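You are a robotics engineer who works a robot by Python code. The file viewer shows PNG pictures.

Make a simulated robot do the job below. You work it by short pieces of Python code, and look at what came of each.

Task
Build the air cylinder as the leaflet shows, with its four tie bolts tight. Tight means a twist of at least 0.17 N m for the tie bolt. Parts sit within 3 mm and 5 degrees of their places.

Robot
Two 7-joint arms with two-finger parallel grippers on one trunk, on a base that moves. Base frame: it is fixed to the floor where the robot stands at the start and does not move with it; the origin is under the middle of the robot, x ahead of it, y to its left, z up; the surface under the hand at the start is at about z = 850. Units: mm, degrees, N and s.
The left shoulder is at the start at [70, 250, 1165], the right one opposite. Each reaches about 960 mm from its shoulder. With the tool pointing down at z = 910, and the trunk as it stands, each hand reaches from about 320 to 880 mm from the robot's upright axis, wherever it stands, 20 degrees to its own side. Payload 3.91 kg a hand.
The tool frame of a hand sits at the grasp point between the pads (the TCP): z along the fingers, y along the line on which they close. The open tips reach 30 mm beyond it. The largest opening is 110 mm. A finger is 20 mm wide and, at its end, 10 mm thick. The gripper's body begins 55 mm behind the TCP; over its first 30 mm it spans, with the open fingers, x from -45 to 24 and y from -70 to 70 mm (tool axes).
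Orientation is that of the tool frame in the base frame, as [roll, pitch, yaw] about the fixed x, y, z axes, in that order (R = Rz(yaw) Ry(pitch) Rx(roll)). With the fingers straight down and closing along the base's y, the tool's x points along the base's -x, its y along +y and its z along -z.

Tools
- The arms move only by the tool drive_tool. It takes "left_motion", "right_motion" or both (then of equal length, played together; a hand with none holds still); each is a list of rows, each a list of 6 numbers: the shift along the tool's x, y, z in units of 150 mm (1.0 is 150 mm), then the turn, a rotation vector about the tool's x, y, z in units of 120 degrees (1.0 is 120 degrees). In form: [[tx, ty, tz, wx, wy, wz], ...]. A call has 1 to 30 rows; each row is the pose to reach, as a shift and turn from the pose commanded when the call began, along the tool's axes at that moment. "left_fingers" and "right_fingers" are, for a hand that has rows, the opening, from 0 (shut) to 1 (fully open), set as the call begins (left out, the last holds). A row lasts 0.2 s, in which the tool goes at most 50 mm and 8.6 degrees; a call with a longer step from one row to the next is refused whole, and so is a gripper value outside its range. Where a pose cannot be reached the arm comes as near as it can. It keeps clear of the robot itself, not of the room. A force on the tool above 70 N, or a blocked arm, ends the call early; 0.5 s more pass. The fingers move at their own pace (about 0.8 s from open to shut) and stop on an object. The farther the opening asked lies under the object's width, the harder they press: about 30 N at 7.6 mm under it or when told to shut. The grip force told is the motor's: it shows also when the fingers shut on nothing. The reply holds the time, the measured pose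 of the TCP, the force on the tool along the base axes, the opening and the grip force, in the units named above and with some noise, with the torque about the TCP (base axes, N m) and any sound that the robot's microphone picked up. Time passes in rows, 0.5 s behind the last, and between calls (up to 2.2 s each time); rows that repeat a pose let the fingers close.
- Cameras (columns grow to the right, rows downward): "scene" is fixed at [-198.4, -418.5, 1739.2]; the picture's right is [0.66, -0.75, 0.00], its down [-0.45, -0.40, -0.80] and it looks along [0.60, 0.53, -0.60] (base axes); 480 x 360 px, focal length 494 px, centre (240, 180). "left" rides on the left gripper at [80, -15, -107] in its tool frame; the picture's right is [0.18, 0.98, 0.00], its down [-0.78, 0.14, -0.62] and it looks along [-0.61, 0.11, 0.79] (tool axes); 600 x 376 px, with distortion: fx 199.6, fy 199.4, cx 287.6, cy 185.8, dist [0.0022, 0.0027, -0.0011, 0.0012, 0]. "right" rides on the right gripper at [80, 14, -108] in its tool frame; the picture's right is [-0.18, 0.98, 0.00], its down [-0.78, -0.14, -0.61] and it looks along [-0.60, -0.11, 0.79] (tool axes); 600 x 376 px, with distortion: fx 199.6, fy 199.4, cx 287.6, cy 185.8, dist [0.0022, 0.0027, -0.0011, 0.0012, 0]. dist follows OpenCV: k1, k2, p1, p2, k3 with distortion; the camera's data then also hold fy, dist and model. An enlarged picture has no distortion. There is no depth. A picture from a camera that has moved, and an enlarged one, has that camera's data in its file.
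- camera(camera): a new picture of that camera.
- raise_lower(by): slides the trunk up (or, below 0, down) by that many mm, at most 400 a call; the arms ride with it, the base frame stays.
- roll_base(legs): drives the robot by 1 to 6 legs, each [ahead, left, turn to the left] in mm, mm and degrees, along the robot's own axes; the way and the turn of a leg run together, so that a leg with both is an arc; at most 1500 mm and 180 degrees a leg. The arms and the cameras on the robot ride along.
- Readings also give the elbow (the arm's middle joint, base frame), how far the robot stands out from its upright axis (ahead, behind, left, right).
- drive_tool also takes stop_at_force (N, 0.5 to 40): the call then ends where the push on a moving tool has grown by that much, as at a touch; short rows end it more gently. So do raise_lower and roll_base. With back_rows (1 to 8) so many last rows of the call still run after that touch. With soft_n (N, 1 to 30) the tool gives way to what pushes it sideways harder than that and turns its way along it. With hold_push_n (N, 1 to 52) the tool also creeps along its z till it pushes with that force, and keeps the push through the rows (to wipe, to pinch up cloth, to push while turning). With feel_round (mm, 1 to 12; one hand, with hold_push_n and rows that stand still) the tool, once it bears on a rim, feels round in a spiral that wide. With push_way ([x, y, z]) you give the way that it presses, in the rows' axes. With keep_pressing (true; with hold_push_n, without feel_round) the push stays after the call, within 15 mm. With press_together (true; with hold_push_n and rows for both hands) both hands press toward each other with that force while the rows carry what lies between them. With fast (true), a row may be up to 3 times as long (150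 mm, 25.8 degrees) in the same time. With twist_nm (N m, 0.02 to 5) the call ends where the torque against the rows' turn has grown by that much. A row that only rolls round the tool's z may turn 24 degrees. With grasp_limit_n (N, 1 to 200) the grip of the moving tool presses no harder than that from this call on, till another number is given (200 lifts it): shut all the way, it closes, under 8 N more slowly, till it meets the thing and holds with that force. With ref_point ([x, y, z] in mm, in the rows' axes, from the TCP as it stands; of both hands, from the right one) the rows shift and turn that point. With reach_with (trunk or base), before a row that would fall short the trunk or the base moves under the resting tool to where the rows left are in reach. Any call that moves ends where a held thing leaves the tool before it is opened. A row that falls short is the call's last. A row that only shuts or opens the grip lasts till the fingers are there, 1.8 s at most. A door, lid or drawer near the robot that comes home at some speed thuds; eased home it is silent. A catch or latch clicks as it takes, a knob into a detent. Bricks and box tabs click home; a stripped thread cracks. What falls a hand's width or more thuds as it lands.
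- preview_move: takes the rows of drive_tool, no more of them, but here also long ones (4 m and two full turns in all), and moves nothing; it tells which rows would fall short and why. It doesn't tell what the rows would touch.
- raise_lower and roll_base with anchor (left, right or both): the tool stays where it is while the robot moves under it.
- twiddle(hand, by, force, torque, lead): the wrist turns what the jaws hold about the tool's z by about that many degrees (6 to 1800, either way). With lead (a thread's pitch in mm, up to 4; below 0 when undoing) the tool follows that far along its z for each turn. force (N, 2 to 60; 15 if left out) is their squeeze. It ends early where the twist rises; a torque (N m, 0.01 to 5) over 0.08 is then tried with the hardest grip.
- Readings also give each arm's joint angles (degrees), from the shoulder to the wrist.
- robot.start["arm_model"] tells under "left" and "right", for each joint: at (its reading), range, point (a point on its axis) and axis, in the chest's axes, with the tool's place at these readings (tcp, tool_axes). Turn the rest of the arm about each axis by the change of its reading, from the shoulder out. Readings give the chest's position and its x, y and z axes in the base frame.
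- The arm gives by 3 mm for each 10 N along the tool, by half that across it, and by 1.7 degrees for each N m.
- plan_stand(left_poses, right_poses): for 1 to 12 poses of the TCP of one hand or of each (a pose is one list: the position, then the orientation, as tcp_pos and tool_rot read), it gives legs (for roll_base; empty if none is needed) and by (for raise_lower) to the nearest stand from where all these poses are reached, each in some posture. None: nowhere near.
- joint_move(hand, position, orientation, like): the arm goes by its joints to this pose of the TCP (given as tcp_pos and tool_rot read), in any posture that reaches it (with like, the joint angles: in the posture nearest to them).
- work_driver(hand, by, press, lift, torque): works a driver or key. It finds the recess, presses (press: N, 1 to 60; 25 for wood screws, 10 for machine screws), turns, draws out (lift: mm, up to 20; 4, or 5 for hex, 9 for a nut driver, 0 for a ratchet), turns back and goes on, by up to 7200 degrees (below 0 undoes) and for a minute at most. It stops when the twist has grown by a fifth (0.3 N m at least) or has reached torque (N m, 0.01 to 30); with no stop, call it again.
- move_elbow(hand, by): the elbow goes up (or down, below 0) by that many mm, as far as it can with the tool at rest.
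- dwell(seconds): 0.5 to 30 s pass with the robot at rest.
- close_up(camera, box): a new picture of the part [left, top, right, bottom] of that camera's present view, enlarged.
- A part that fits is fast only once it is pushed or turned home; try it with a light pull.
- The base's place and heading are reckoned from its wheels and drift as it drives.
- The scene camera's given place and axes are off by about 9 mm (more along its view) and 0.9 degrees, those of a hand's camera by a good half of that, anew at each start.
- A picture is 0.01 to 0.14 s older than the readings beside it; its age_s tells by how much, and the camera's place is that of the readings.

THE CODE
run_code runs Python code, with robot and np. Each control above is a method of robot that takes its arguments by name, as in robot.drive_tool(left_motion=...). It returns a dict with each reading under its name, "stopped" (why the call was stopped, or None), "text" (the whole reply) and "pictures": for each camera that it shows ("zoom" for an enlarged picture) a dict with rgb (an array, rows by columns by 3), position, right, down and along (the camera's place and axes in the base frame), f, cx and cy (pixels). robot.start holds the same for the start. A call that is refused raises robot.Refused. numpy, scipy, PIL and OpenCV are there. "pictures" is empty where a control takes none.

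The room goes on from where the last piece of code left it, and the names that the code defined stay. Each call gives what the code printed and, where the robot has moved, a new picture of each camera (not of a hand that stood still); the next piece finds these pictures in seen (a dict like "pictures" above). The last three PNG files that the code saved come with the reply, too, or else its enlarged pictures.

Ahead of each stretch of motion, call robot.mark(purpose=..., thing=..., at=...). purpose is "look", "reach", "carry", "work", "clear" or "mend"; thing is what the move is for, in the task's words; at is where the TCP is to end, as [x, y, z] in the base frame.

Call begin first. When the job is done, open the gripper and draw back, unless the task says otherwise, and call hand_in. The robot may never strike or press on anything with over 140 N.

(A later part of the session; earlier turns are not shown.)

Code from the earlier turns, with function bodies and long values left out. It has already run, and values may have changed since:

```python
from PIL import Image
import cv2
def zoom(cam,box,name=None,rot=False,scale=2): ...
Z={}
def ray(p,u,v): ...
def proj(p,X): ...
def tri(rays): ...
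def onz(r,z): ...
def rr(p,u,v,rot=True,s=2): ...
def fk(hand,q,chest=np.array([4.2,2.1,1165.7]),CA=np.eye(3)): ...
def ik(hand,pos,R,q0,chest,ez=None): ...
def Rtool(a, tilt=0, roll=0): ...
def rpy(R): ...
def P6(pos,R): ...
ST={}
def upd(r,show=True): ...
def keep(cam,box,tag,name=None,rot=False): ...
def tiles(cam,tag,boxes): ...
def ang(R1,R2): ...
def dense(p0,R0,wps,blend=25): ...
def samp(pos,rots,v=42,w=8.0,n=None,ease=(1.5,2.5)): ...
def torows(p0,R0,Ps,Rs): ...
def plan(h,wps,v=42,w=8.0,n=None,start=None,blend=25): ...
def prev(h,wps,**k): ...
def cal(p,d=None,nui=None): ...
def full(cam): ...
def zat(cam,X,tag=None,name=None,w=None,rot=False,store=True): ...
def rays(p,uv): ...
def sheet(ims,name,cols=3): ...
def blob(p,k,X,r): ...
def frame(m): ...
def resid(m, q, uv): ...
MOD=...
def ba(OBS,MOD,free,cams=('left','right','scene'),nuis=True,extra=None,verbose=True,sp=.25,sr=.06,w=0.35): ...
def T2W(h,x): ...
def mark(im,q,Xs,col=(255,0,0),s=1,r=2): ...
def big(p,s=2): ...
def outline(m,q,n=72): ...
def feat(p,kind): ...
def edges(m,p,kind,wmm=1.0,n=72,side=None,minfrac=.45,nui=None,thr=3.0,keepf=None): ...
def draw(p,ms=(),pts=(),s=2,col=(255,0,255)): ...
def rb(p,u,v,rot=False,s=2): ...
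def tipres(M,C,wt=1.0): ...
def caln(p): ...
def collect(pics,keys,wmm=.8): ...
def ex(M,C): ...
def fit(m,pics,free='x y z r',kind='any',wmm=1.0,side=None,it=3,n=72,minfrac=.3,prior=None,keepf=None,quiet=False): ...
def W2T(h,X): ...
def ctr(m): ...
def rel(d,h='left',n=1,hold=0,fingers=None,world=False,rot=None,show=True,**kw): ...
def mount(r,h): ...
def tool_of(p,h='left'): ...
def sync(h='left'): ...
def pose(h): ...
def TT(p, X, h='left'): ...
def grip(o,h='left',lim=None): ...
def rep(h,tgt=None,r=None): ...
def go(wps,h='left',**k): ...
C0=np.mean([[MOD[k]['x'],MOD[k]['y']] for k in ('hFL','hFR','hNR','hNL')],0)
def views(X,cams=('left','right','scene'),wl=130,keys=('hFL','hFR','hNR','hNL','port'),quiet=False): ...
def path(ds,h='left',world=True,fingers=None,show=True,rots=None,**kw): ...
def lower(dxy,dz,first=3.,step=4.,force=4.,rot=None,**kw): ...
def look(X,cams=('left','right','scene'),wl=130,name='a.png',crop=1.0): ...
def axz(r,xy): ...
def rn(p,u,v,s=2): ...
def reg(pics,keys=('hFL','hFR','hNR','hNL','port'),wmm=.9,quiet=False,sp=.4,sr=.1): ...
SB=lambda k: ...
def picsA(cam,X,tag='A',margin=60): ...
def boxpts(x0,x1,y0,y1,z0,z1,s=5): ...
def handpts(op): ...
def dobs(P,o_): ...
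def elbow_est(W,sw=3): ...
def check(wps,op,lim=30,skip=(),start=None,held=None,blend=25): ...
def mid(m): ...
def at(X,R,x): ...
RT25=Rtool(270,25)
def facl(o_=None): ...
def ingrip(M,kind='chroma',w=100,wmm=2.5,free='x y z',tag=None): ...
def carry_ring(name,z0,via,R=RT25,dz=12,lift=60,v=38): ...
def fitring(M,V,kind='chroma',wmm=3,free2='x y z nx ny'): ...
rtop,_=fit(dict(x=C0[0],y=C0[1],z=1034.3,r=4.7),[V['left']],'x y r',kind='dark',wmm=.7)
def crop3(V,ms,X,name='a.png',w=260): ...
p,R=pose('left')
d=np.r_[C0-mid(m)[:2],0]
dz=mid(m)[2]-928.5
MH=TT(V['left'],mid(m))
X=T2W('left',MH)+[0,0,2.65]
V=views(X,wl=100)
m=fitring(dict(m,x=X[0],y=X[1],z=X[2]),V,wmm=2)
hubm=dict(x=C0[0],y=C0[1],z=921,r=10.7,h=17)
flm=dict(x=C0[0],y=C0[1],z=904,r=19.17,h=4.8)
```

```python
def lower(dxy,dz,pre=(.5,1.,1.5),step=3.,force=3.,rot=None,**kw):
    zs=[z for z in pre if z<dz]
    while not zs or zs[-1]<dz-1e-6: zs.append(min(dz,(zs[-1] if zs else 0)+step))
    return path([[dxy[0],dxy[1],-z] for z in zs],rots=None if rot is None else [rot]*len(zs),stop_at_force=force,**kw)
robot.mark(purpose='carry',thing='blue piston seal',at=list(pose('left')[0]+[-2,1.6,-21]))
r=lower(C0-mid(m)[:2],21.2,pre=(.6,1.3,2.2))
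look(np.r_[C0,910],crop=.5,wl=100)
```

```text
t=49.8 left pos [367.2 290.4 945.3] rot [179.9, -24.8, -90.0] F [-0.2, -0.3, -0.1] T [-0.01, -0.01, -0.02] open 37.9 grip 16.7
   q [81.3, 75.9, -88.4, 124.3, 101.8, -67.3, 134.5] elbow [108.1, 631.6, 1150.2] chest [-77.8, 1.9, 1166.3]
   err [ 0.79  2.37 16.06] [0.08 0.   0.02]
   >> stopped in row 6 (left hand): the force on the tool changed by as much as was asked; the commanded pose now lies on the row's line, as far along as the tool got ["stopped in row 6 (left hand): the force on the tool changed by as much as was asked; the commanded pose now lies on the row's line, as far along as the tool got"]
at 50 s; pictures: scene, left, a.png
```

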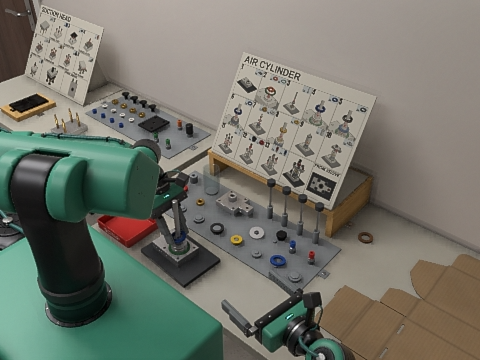

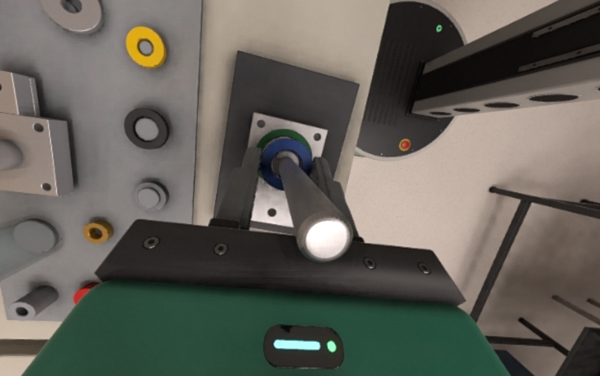

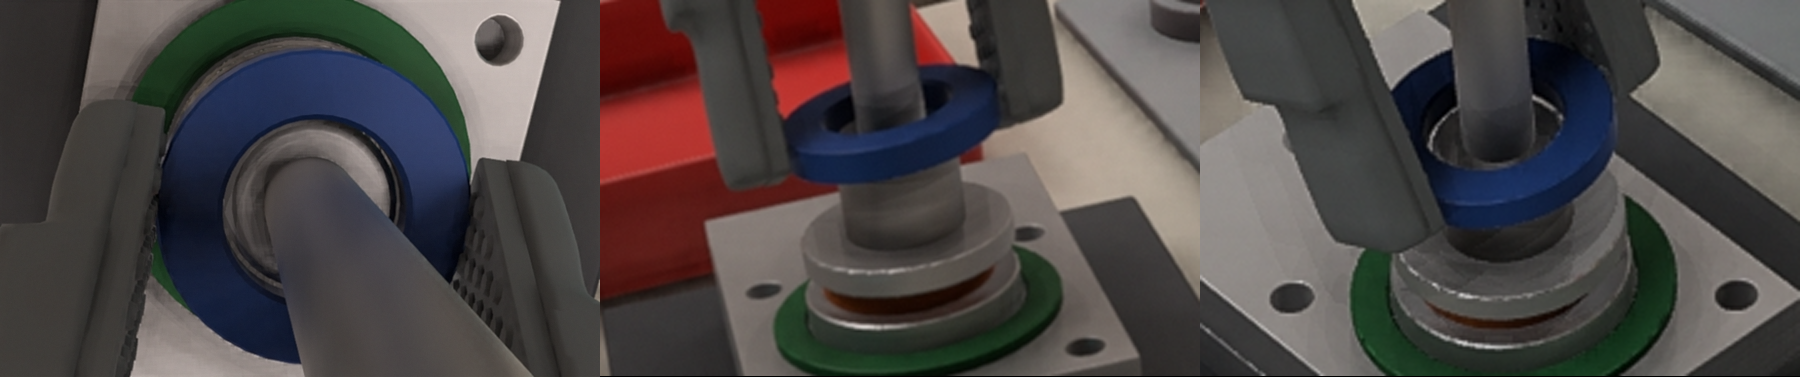

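```python
sync('left'); print(pose('left')[0],rpy(pose('left')[1]))
X=T2W('left',MH)+[0,0,2.65]
V=views(X,wl=100)
m=fitring(dict(m,x=X[0],y=X[1],z=X[2]),V,wmm=2)
crop3(V,[m,hubm,flm],ctr(m)-[0,0,10])
```

```text
[366.18 289.1  945.27] [179.88 -24.83 -89.99]
reg ('left', 'g23') ['hFR', 'hNR', 'port'] [-0.55 -0.26  0.32  0.07 -0.11  0.05]
reg ('right', 'g24') ['hFR', 'hNR', 'hNL', 'hFL'] [ 0.18 -0.47  0.2   0.04  0.02  0.1 ]
reg ('scene', 'g25') ['hFR', 'hNR', 'hNL'] [-0.01 -0.    0.1  -0.    0.    0.01]
{'x': 366.95, 'y': 277.05, 'z': 925.34, 'r': 19.43, 'h': 5.3, 'nx': -0.062, 'ny': 0.072} ['l:47:0.07', 'r:41:0.22', 's:44:0.01']
mid in tool [ 1.62 -0.15 25.1 ] off [-0.03  0.53]
at 50 s; pictures: a.png
```

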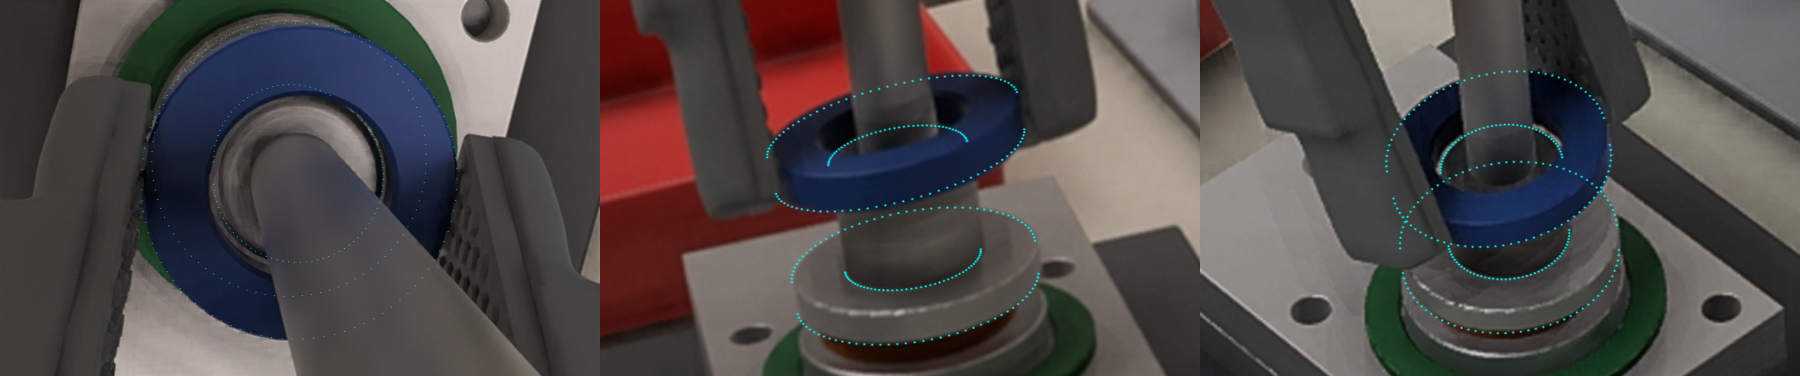

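```python
robot.mark(purpose='carry',thing='blue piston seal',at=list(pose('left')[0]+[0,-.5,-15.5]))
r=lower([0.05,-.55],15.5,pre=(.3,1.5),step=2.5,force=5)
look(np.r_[C0,910],crop=.5,wl=100)
```

```text
t=51.1 left pos [367.1 289.9 944.9] rot [179.9, -24.8, -90.0] F [0.1, -0.6, 0.9] T [0.02, -0.04, 0.01] open 37.9 grip 16.9
   q [81.2, 75.8, -88.3, 124.4, 101.7, -67.2, 134.6] elbow [108.1, 631.6, 1150.2] chest [-77.8, 1.9, 1166.3]
   err [ 0.87  1.35 15.13] [ 0.03 -0.01 -0.  ]
   >> stopped in row 4 (left hand): the force on the tool changed by as much as was asked; the commanded pose now lies on the row's line, as far along as the tool got ["stopped in row 4 (left hand): the force on the tool changed by as much as was asked; the commanded pose now lies on the row's line, as far along as the tool got"]
at 51 s; pictures: scene, a.png
```

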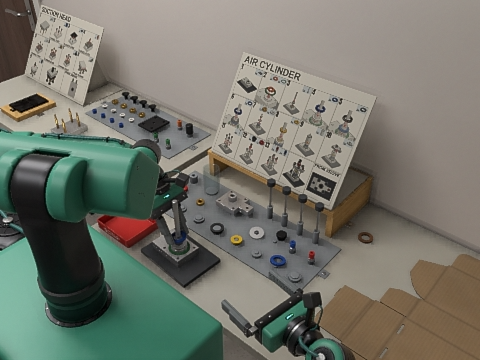

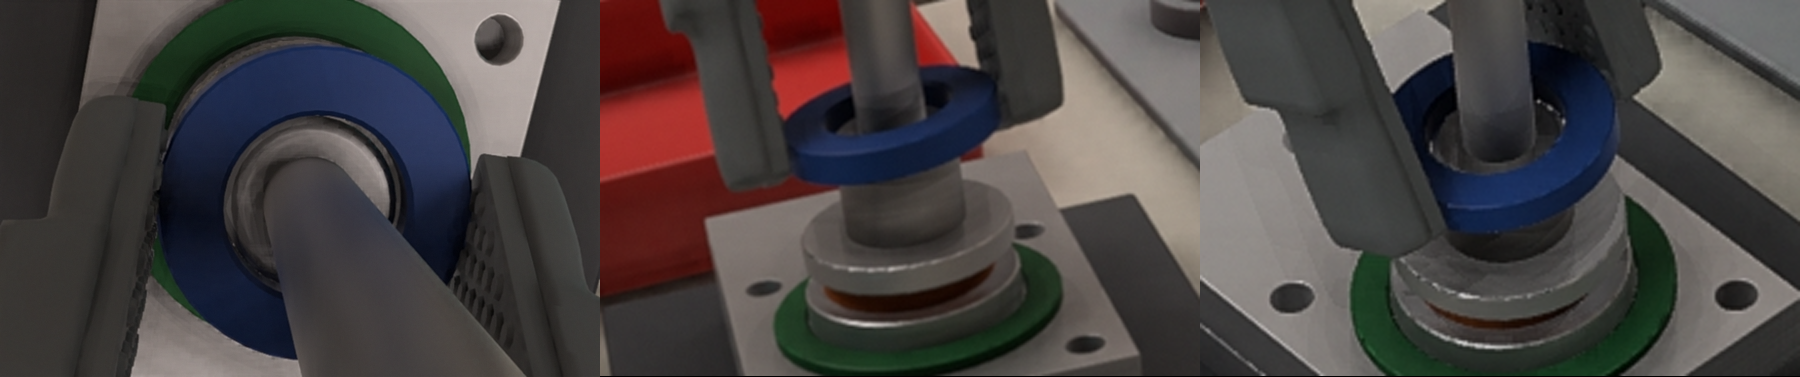

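```python
sync('left'); print(pose('left')[0],rpy(pose('left')[1]))
V=views(ctr(m),wl=100)
m=fitring(m,V,wmm=1.5)
z=V['left']
mi=dict(m,r=11.25,h=0); c=ctr(m)-frame(m)[:,2]*5.3; mb=dict(mi,x=c[0],y=c[1],z=c[2])
u,v=(proj(caln(z),ctr(m))+.5)*5; u,v=int(u),int(v)
im0=big(z,5); im0=np.clip((im0/255.)**.7*255,0,255).astype(np.uint8)
im=draw(z,[mb,dict(hubm,h=0,z=920.3)],s=5)
Image.fromarray(np.hstack([im0[v-600:v+600,u-600:u+600],im[v-600:v+600,u-600:u+600]])).resize((1800,900)).save('a.png')
z=V['scene']; u,v=(proj(caln(z),ctr(m))+.5)*8; u,v=int(u),int(v); a=big(z,8)[v-450:v+450,u-550:u+550]
z=V['right']; u,v=(proj(caln(z),ctr(m))+.5)*7; u,v=int(u),int(v); b=big(z,7)[v-450:v+450,u-550:u+550]
Image.fromarray(np.clip((np.hstack([a,b])/255.)**.7*255,0,255).astype(np.uint8)).resize((1800,736)).save('b.png')
```

```text
[366.05 288.58 944.87] [179.87 -24.84 -89.99]
reg ('left', 'g26') ['hFR', 'hNR', 'port'] [-0.54 -0.3   0.41  0.07 -0.11  0.05]
reg ('right', 'g27') ['hFR', 'hNR', 'hNL', 'hFL'] [ 0.2  -0.06  0.11  0.05  0.04  0.03]
reg ('scene', 'g28') ['hFR', 'hNR', 'hNL'] [-0.03 -0.01  0.05 -0.    0.    0.01]
{'x': 366.75, 'y': 276.59, 'z': 924.86, 'r': 19.43, 'h': 5.3, 'nx': -0.064, 'ny': 0.074} ['l:56:0.10', 'r:39:0.18', 's:44:0.01']
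mid in tool [ 1.54 -0.1  25.06] off [-0.23  0.07]
at 51 s; pictures: a.png, b.png
```

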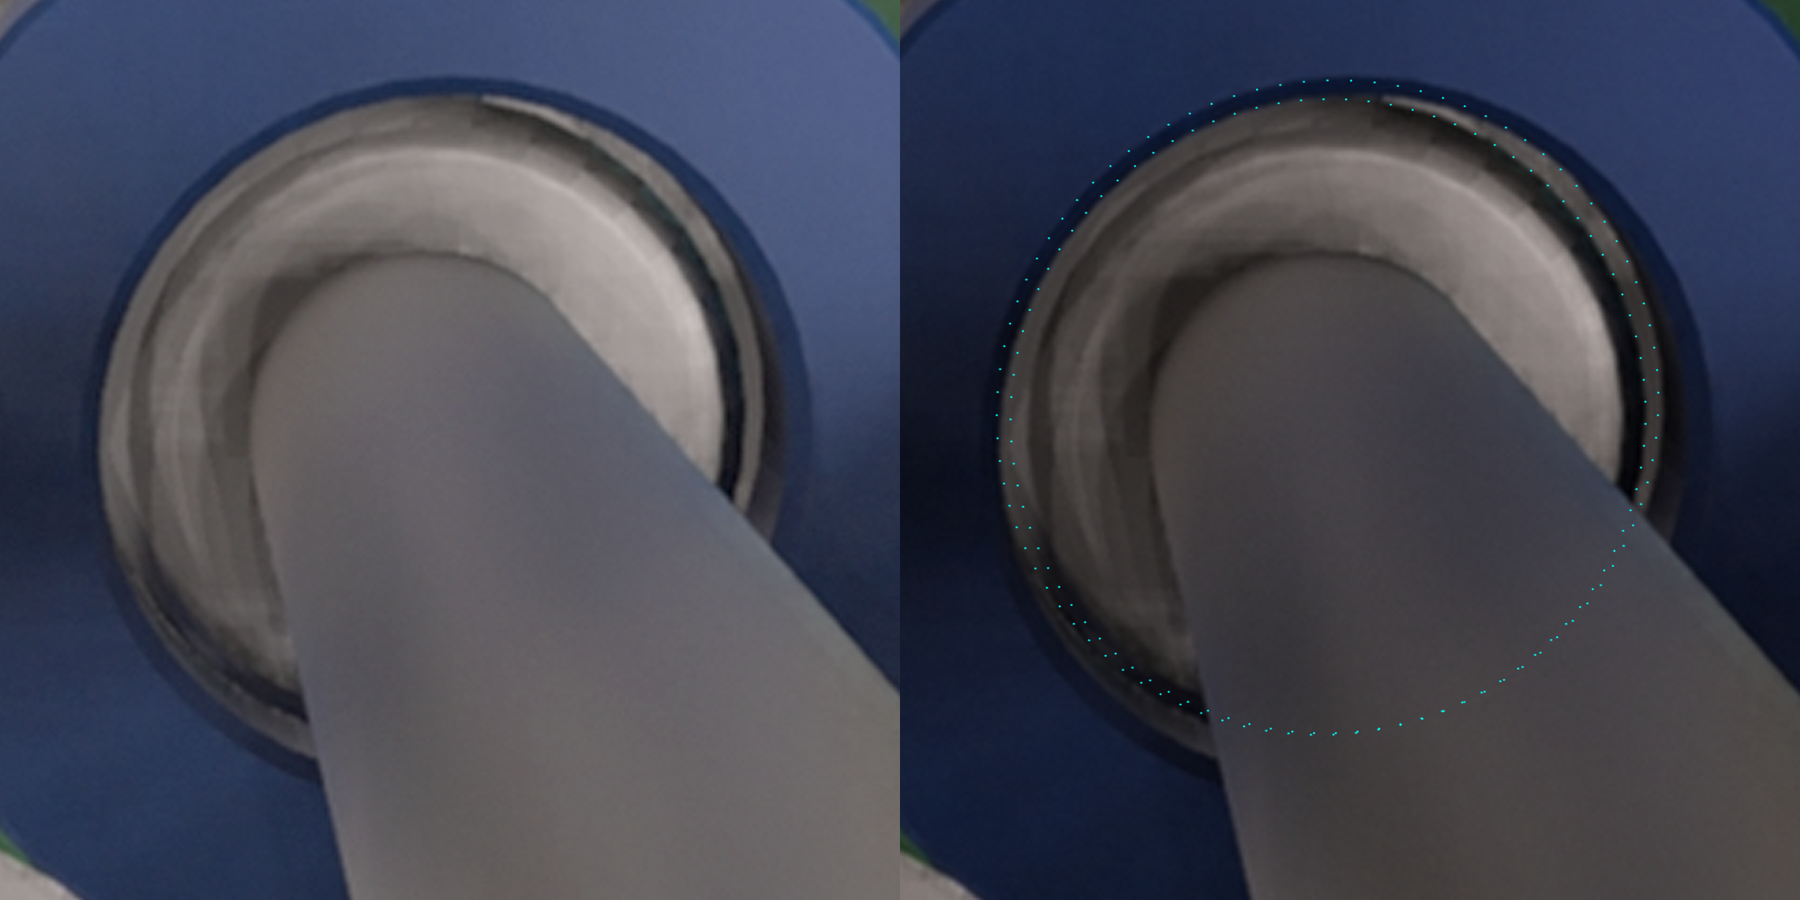

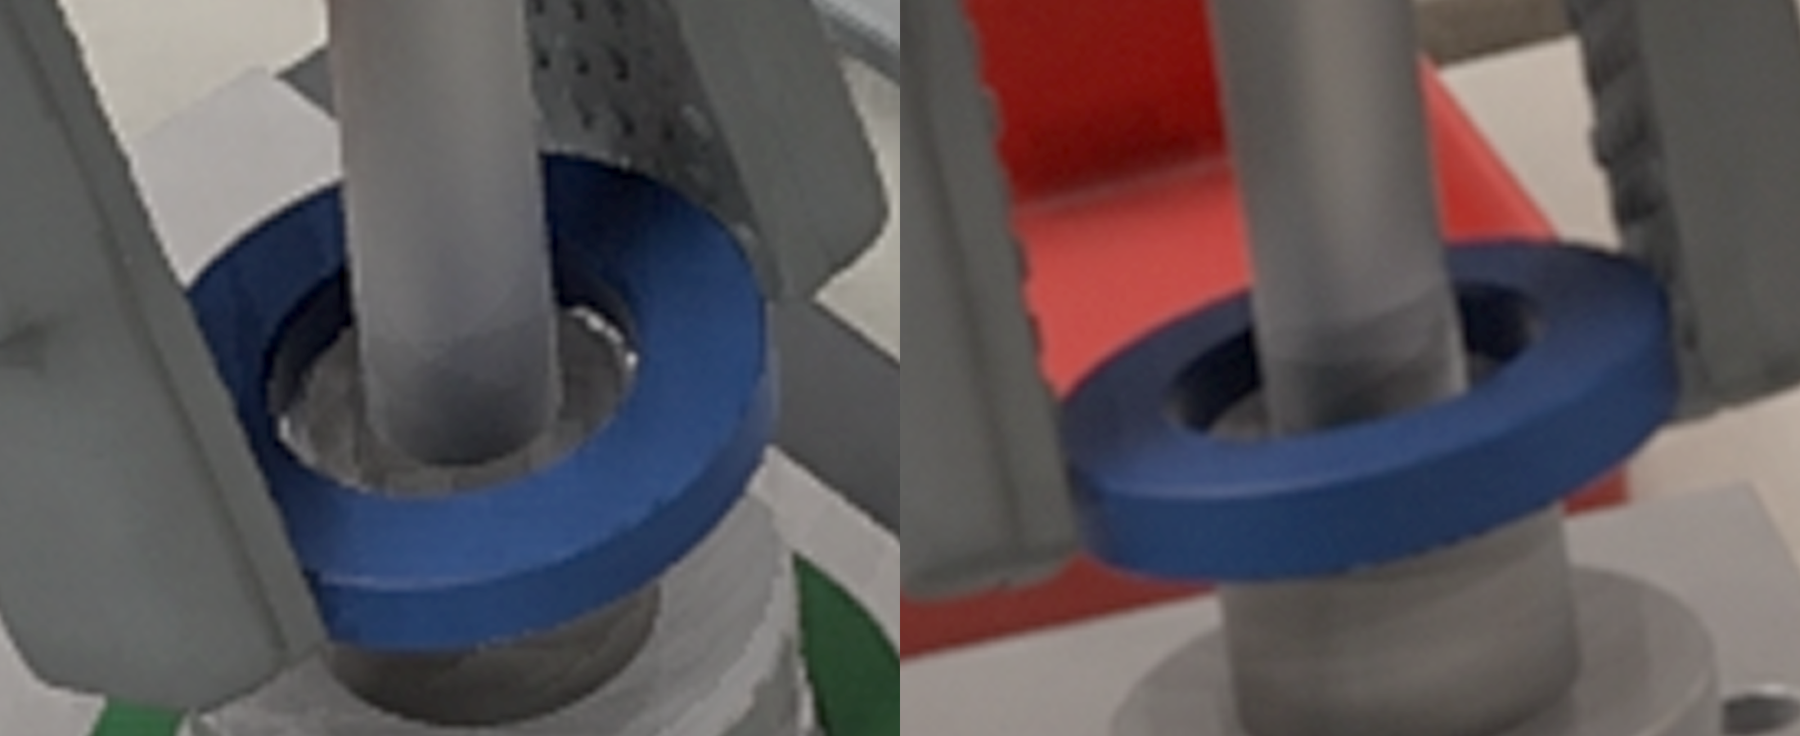

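```python
def feel(width=2,push=6,n=3,**kw):
    p,R=pose('left'); way=[float(x) for x in R.T@[0,0,-1.]]
    r=upd(robot.drive_tool(left_motion=[[0,0,0,0,0,0]]*n,hold_push_n=push,feel_round=width,push_way=way,**kw),False); rep('left',None,r); sync('left'); return r
robot.mark(purpose='work',thing='blue piston seal',at=list(pose('left')[0]+[0,0,-15.5]))
r=feel(2,6)
look(np.r_[C0,910],crop=.5,wl=100)
```

```text
t=67.5 left pos [365.9 288.9 929.5] rot [179.2, -25.6, -89.2] F [2.2, -1.0, -0.9] T [-0.01, -0.09, 0.03] open 38.0 grip 17.5
   q [77.0, 75.8, -86.2, 123.7, 101.0, -66.2, 133.9] elbow [102.7, 633.3, 1141.7] chest [-77.5, 1.8, 1166.3]
   >> stopped in row 3 (left hand): it sank and bears again, or is held from two sides; the commanded pose is now the measured one ['left_mean force: [0.55, 0.41, 4.86]', 'the left tool went since the first touch: [-0.2, 0.6, -2.3]', 'stopped in row 3 (left hand): it sank and bears again, or is held from two sides; the commanded pose is now the measured one']
at 68 s; pictures: scene, left, a.png
```

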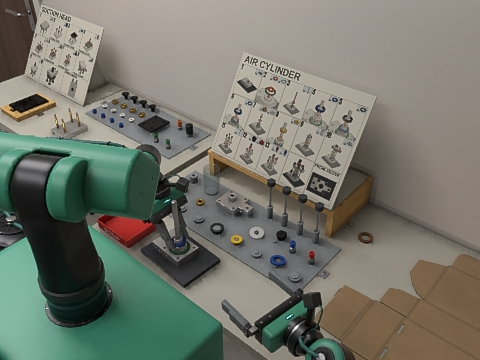

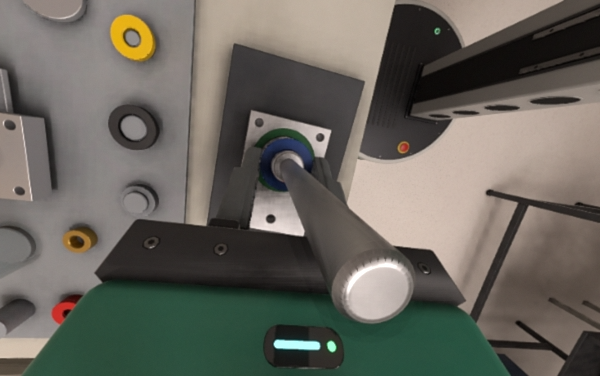

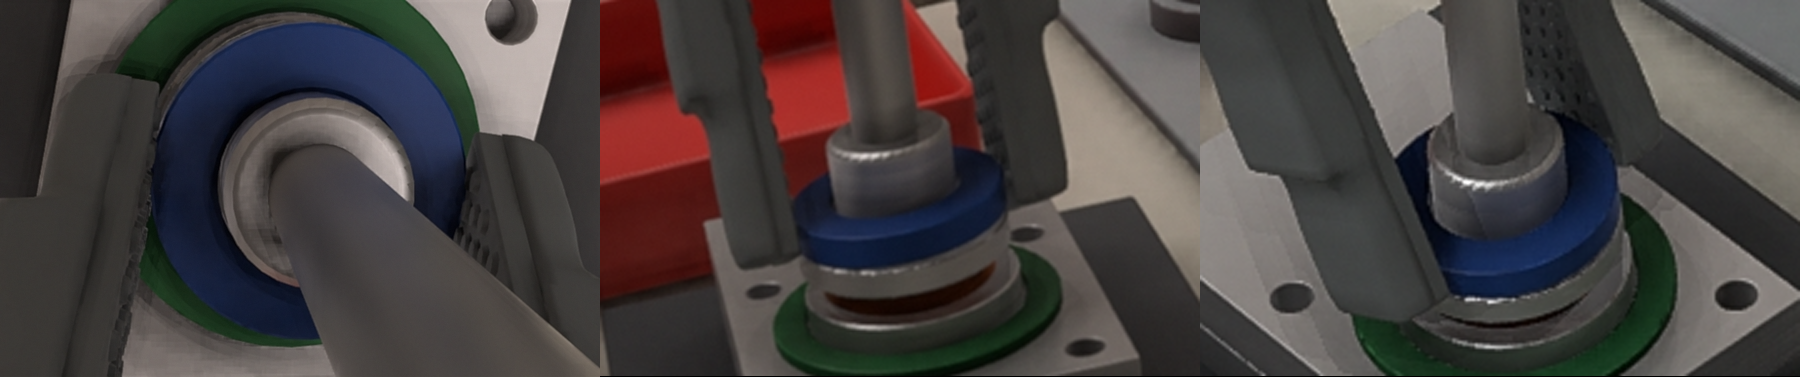

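```python
sync('left'); p,R=pose('left')
X=np.array([496,270,868.]); ps=[SB('black'),picsA('right',X),picsA('left',X),Z['Fblack']]
bk,E=fit(dict(x=X[0],y=X[1],z=X[2],r=18,h=0),ps,'x y z r',kind='dark',wmm=2.5,side='far')
bk,E=fit(dict(bk,h=5),ps,'x y z r',kind='dark',wmm=1,side='far')
zb=zat('left',ctr(bk),store=False); zr=zat('right',ctr(bk),store=False)
sheet([draw(q_,[bk],s=1) for q_ in ps+[zb,zr]],'a.png')
GK=at(mid(bk),RT25,[0,0,25.7])
W=[(p+R@[-4,0,-70],RT25,25),(GK[0]+[-10,18,80],RT25,30),(GK[0]+[0,0,22],RT25,10),GK]
check(W,48)
```

```text
{'x': 496.47, 'y': 270.02, 'z': 868.86, 'r': 18.5, 'h': 0} ['s:37:0.08', 'r:26:0.05', 'l:38:0.01', 'l:39:0.06']
{'x': 496.46, 'y': 270.02, 'z': 868.88, 'r': 18.49, 'h': 5} ['s:37:0.00', 'r:27:0.06', 'l:38:0.00', 'l:39:0.06']
   ('rod', 'body') 9.0 [366. 289. 932.]
   ('rod', 'finger') 10.9 [404. 315. 985.]
   ('block', 'finger') 14.2 [366. 289. 932.]
   ('cap', 'finger') 22.2 [496. 281. 890.]
   ('rod', 'cam') 28.1 [366. 289. 932.]
   lowest finger point 858.3
at 68 s; pictures: a.png
```

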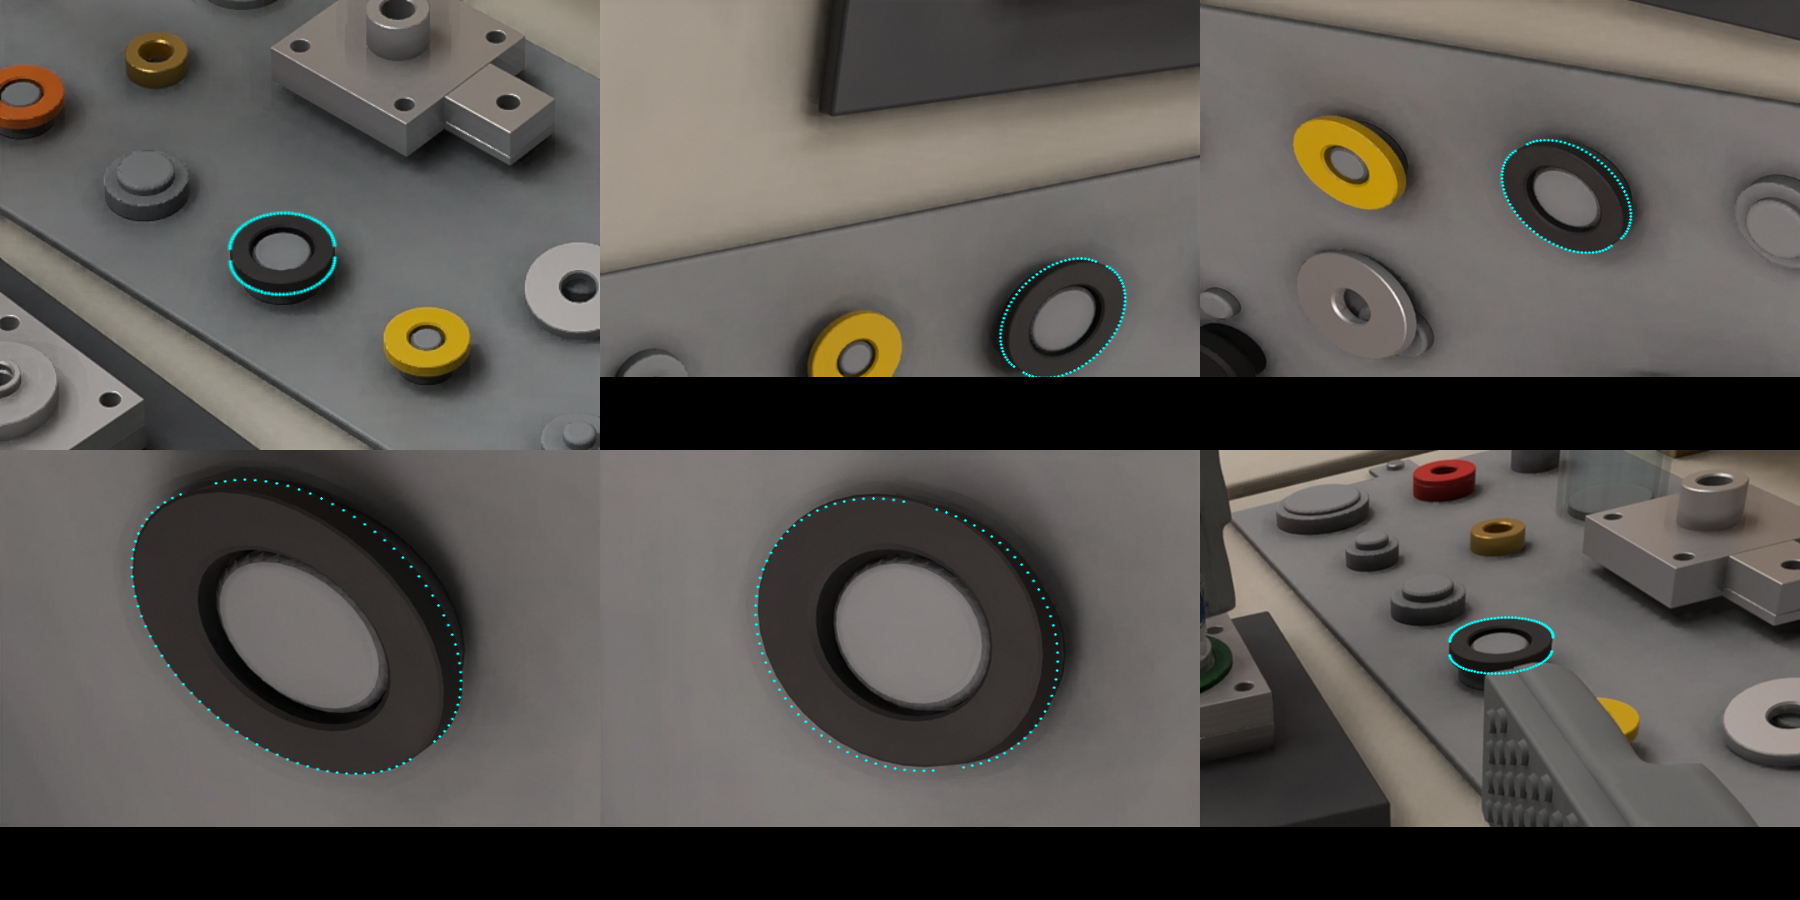

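```python
GK=at(mid(bk),RT25,[0,0,26.2])
W=[(p+R@[-8,0,-75],RT25,25),(GK[0]+[-12,25,80],RT25,30),(GK[0]+[0,0,22],RT25)]
robot.mark(purpose='clear',thing='blue piston seal',at=list(W[0][0]))
grip(48)
robot.mark(purpose='reach',thing='black magnet ring',at=list(GK[0]))
r=go(W,v=32,show=False); r=go([GK],v=10,hold=1)
```

```text
grip 68.2 48.0 0.1 [-0.5, 0.7, 0.3] None
t=71.8 left pos [495.9 283.1 890.1] rot [179.8, -25.1, -90.1] F [0.7, -0.5, 0.4] T [0.01, -0.03, -0.01] open 48.0 grip 0.1
   q [75.7, 59.9, -86.2, 99.7, 102.0, -67.3, 124.6] elbow [199.3, 589.7, 1114.7] chest [-77.6, -0.7, 1167.4]
   err [-0.56  2.01 -0.03] [-0.1   0.18 -0.18]
at 72 s; pictures: scene, left
```

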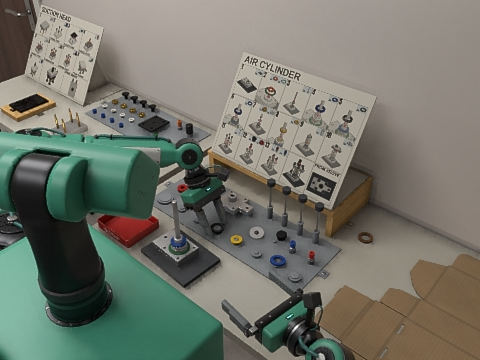

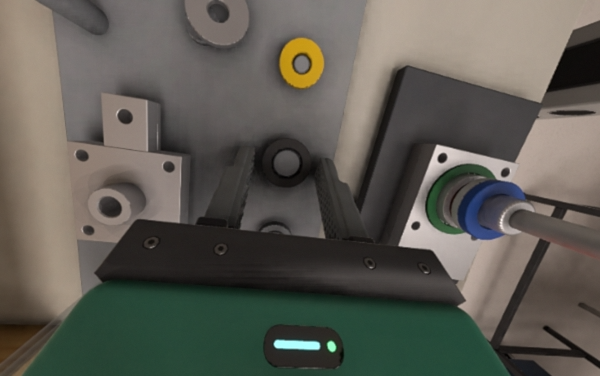

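```python
Vg=views(np.r_[C0,910],cams=('right','scene'))
g,E=fit(dict(x=C0[0],y=C0[1],z=909.5,r=19.43,h=5.3,nx=0,ny=0),list(Vg.values()),'x y z nx ny',kind='chroma',wmm=1.5)
m,z=ingrip(bk,kind='dark')
zr=zat('right',ctr(m),store=False)
crop3({'left':z,**Vg},[m,g],np.r_[C0,910])
```

```text
reg ('right', 'g29') ['hFL', 'hFR', 'hNR', 'hNL'] [ 0.41 -0.27  0.3   0.05 -0.   -0.02]
reg ('scene', 'g30') ['hFR', 'hNR', 'hNL', 'port'] [-0.   -0.04  0.06 -0.    0.   -0.  ]
{'x': 367.11, 'y': 277.03, 'z': 909.59, 'r': 19.43, 'h': 5.3, 'nx': 0.005, 'ny': 0.023} ['r:58:0.08', 's:56:0.09']
{'x': 495.67, 'y': 268.83, 'z': 871.46, 'r': 18.49, 'h': 5} ['l:71:0.26']
pose [495.16 282.42 890.32] [179.7  -25.01 -90.05] mid in tool [ 3.28 -0.65 25.1 ]
at 72 s; pictures: a.png
```

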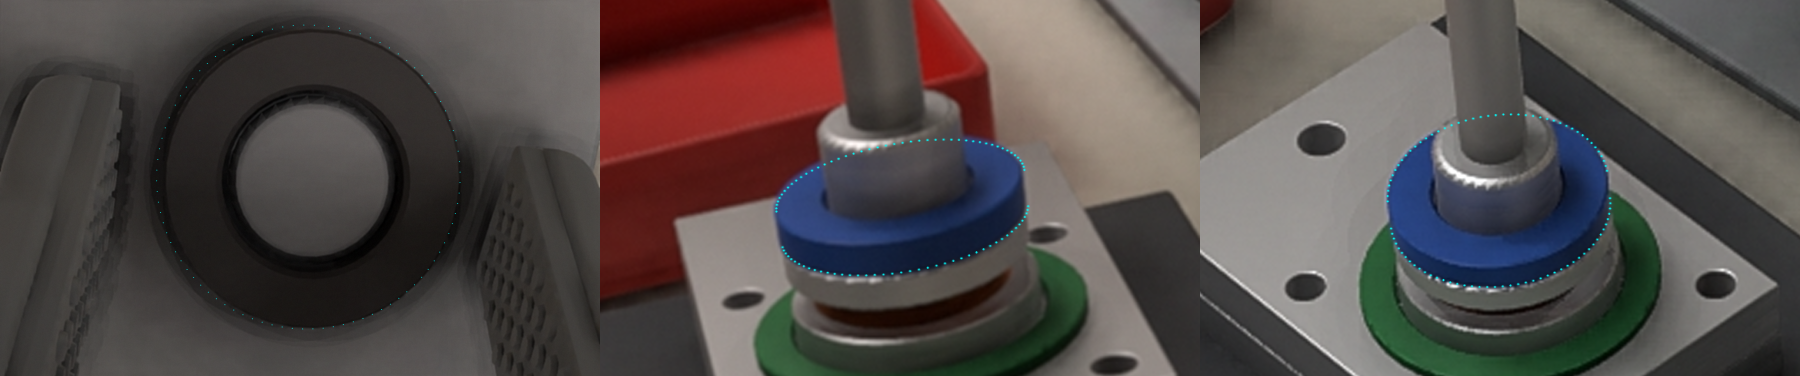

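```python
Z['Jwash']=zat('left',(554,182,864),'J',w=130); Z['Jyel']=zat('left',ctr(MOD['yellow']),'J')
for k in ('cNR','cEar','cFR','hFR','hFL'): zat('left',ctr(MOD[k]),'J')
m,E=fit(dict(bk,x=495.7,y=269),[z],'x y',kind='dark',wmm=1.2,side='far'); t=TT(z,mid(m)); print(t)
robot.mark(purpose='reach',thing='black magnet ring',at=list(T2W('left',[.5,t[1],t[2]-26])))
r=path([[.5,t[1],t[2]-26]],world=False,show=False)
r=grip(0,lim=20)
if 34<ST['left_opening']<38:
    r=carry_ring('black magnet ring',26,[((455,287,1082),RT25,45)],dz=13)
```

```text
{'x': 494.95, 'y': 269.26, 'z': 868.88, 'r': 18.49, 'h': 5} ['l:49:0.02']
[ 1.81  0.06 27.26]
grip 73.5 36.4 16.7 [0.6, -0.6, 0.3] None
t=75.9 left pos [ 366.6  285.3 1069.9] rot [180.0, -25.0, -90.2] F [0.5, 0.7, -0.3] T [0.0, -0.01, -0.02] open 36.4 grip 17.0
   q [87.8, 74.6, -74.9, 123.8, 112.6, -81.8, 140.1] elbow [115.2, 630.6, 1168.6] chest [-79.1, 0.3, 1169.7]
   err [-0.54 -2.02 -0.66] [-0.   0.  -0.2]
at 76 s; pictures: scene, left, 594_zoom.png, 596_zoom.png, 598_zoom.png
```

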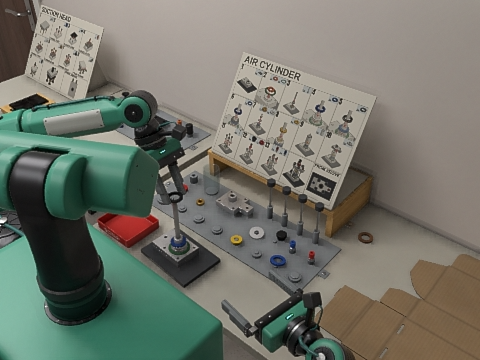

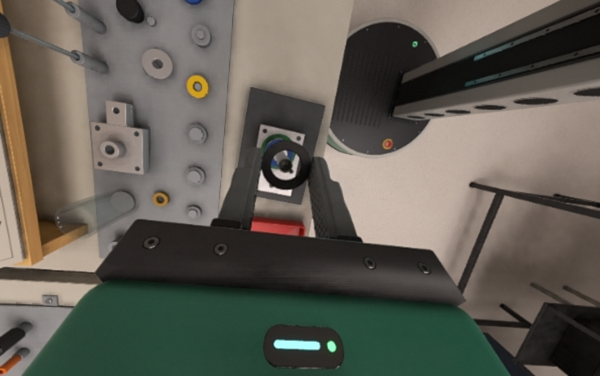

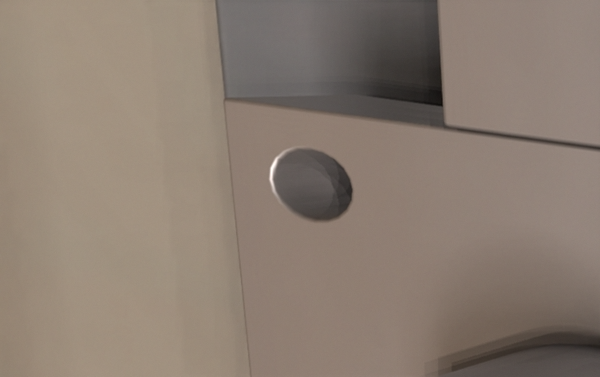

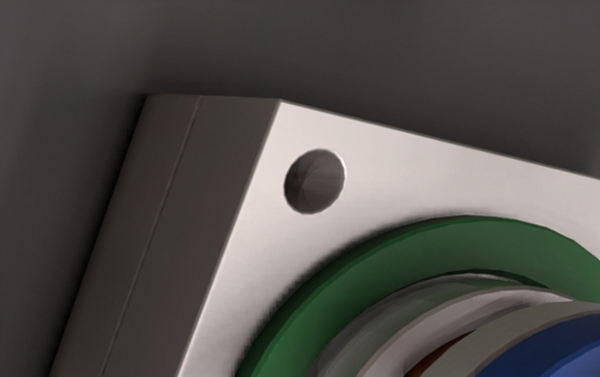

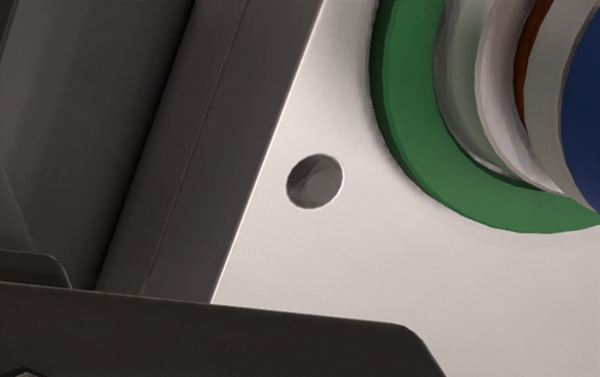

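```python
sync('left'); print(pose('left')[0],rpy(pose('left')[1]))
X=T2W('left',[1.5,0,26])+[0,0,2.5]
V=views(X,wl=100)
m=fitring(dict(x=X[0],y=X[1],z=X[2],r=18.5,h=4.7,nx=0,ny=0),V,kind='dark',wmm=2.5)
crop3(V,[m,rtop],ctr(m))
```

```text
[ 365.92  285.56 1069.76] [179.93 -24.81 -90.1 ]
reg ('left', 'g31') ['hNR', 'hFR'] [-0.38  0.04 -0.26 -0.   -0.15  0.06]
reg ('right', 'g32') ['hFL', 'hFR', 'hNR', 'hNL'] [ 0.26 -0.11  0.18  0.06  0.03  0.02]
reg ('scene', 'g33') ['hFR', 'hNR', 'hNL', 'port'] [-0.01 -0.02  0.08 -0.    0.    0.01]
{'x': 366.73, 'y': 274.21, 'z': 1049.71, 'r': 18.5, 'h': 4.7, 'nx': -0.011, 'ny': 0.001} ['l:70:0.06', 'r:34:0.06', 's:50:0.10']
mid in tool [ 0.91 -0.11 25.33] off [-0.39 -2.12]
at 76 s; pictures: a.png
```

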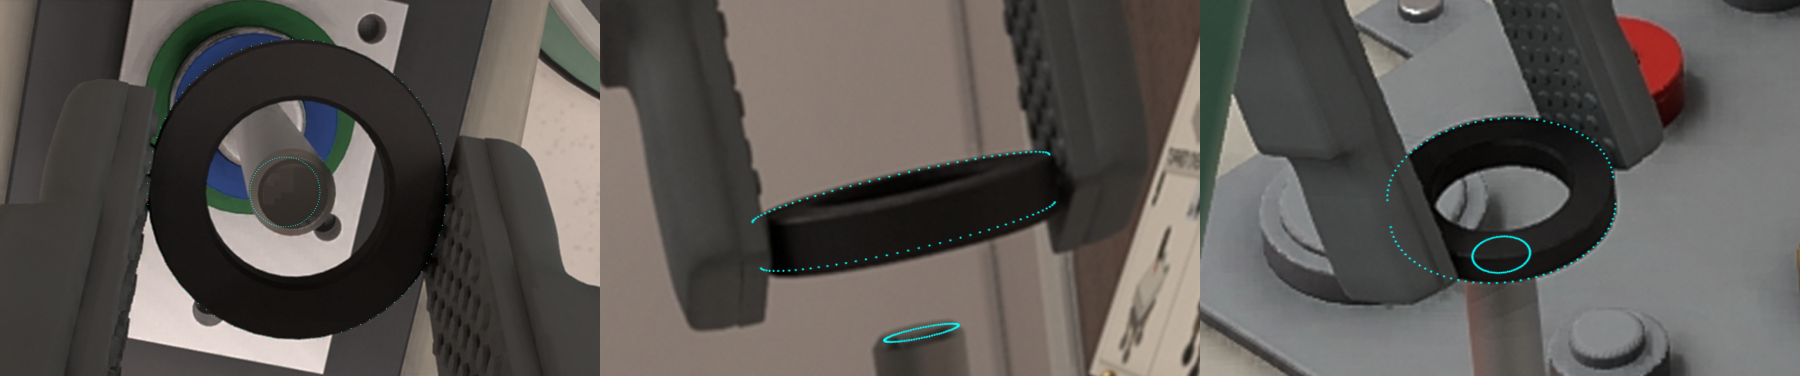

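```python
m=fitring(dict(m,h=5.7),V,kind='dark',wmm=1,free2='x y z h nx ny')
MH=TT(V['left'],mid(m))
p,R=pose('left'); d=np.r_[C0-mid(m)[:2],0]; dz=mid(m)[2]-928.0
robot.mark(purpose='carry',thing='black magnet ring',at=list(p+d-[0,0,dz]))
r=go([(p+d-[.5,0,8],R,3),(p+d+[-1.3,.8,-dz],R)],v=16,hold=1)
```

```text
{'x': 366.71, 'y': 274.23, 'z': 1049.6, 'r': 18.5, 'h': 5.28, 'nx': -0.007, 'ny': -0.006} ['l:69:0.04', 'r:59:0.06', 's:51:0.38']
mid in tool [ 0.71 -0.09 25.67] off [-0.41 -2.08]
t=78.3 left pos [366.7 289.7 951. ] rot [-179.9, -24.9, -90.1] F [0.1, -0.6, 0.0] T [-0.03, -0.01, -0.01] open 36.4 grip 16.6
   q [77.3, 75.9, -83.1, 124.4, 101.6, -68.9, 134.7] elbow [103.4, 631.6, 1144.3] chest [-78.3, -0.0, 1167.4]
   err [1.67 1.26 0.2 ] [-0.09 -0.15  0.07]
at 78 s; pictures: scene, left
```

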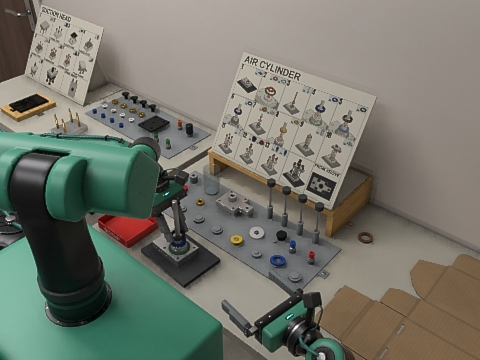

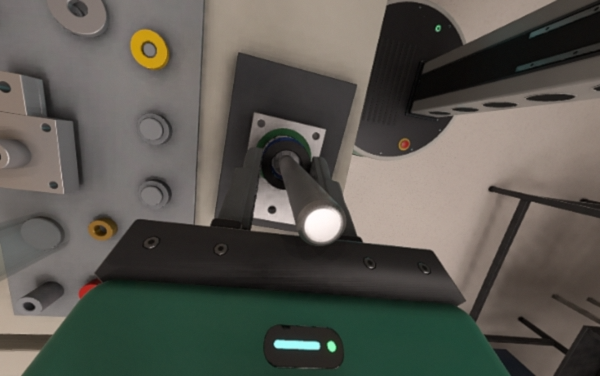

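```python
sync('left'); print(pose('left')[0],rpy(pose('left')[1]))
X=T2W('left',MH)+[0,0,m['h']/2]
V=views(X,wl=100)
m=fitring(dict(m,x=X[0],y=X[1],z=X[2]),V,kind='dark',wmm=1.5)
def gapview(V,X,ms,name='b.png',half=600):
    z=V['left']; u,v=(proj(caln(z),X)+.5)*5; u,v=int(u),int(v); G_=lambda i:np.clip((i/255.)**.7*255,0,255).astype(np.uint8)
    Image.fromarray(G_(draw(z,ms,s=5)[max(v-half,0):v+half,u-half:u+half])).resize((900,900)).save(name)
ht,_=fit(dict(x=C0[0],y=C0[1],z=921,r=9.3),[V['left']],'x y r',wmm=.6,minfrac=.2)
crop3(V,[m,hubm],ctr(m)-[0,0,10]); gapview(V,ctr(m),[ht])
```

```text
[366.06 289.09 948.98] [179.91 -24.79 -90.05]
reg ('left', 'g34') ['hFR', 'hNR', 'port'] [-0.47  0.24 -1.01 -0.05 -0.12  0.07]
reg ('right', 'g35') ['hFL', 'hFR', 'hNR', 'hNL'] [ 0.4  -0.34  0.38  0.05 -0.02  0.02]
reg ('scene', 'g36') ['hFR', 'hNR', 'hNL'] [-0.   -0.02  0.12 -0.    0.    0.01]
{'x': 366.98, 'y': 277.91, 'z': 930.41, 'r': 18.5, 'h': 5.28, 'nx': -0.004, 'ny': 0.005} ['l:54:0.17', 'r:60:0.08', 's:47:0.11']
mid in tool [ 1.09 -0.19 24.96] off [-0.15  1.57]
{'x': 366.73, 'y': 276.62, 'z': 921, 'r': 9.65} ['l:45:0.07']
at 78 s; pictures: a.png, b.png
```

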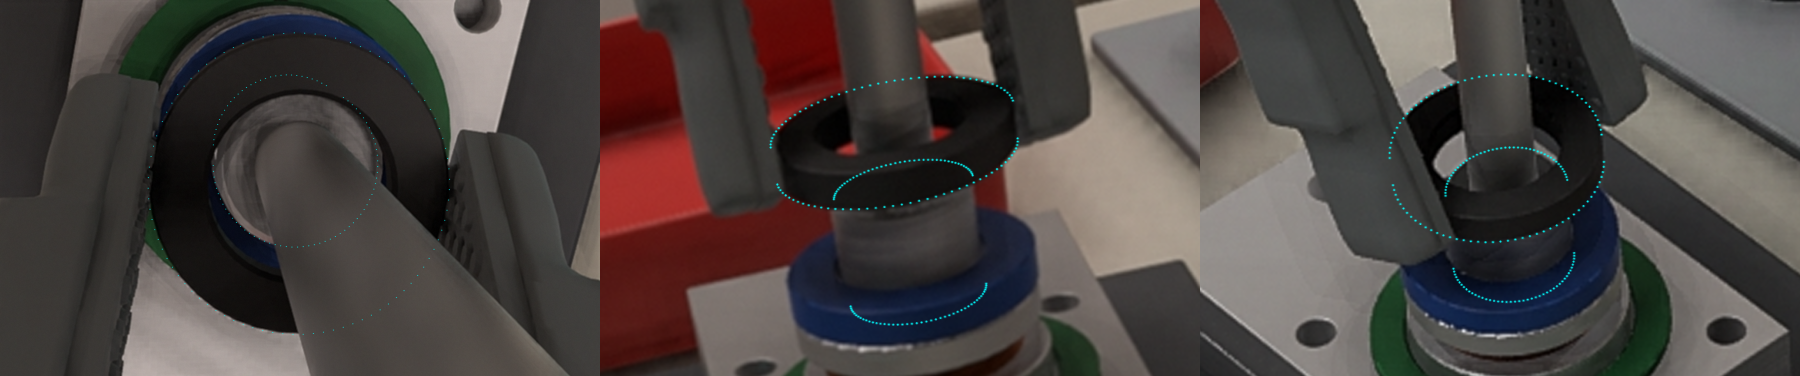

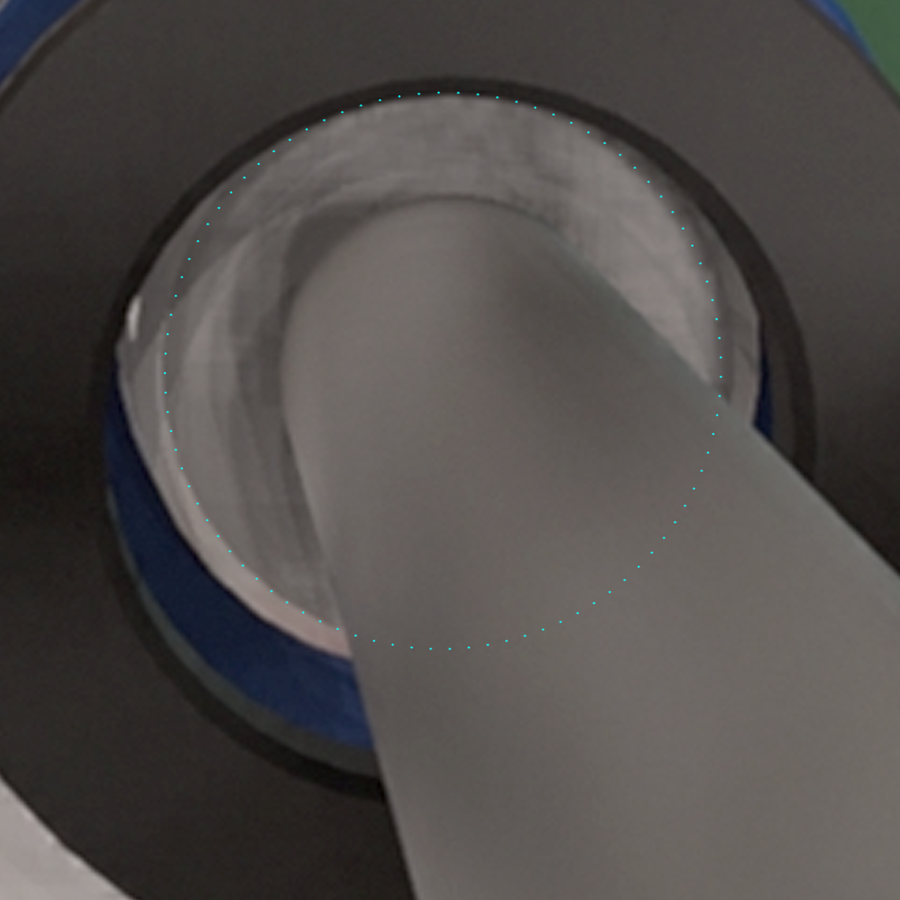

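```python
robot.mark(purpose='carry',thing='black magnet ring',at=list(pose('left')[0]+[0,-1.45,-14]))
r=lower([-.1,-1.45],15,pre=(.6,1.3,2.2,3.4),step=2,force=8)
look(np.r_[C0,915],crop=.5,wl=100)
```

```text
t=80.8 left pos [366.9 287.2 941.6] rot [-179.9, -24.9, -90.1] F [0.4, 0.9, 2.1] T [-0.01, 0.07, -0.01] open 36.4 grip 17.1
   q [76.3, 75.5, -83.5, 124.3, 100.6, -68.0, 134.8] elbow [107.1, 630.8, 1141.7] chest [-78.5, 0.1, 1167.3]
   err [ 0.94 -0.44  7.62] [-0.11 -0.17  0.03]
   >> stopped in row 10 (left hand): the force on the tool changed by as much as was asked; the commanded pose now lies on the row's line, as far along as the tool got ["stopped in row 10 (left hand): the force on the tool changed by as much as was asked; the commanded pose now lies on the row's line, as far along as the tool got"]
at 81 s; pictures: scene, left, a.png
```

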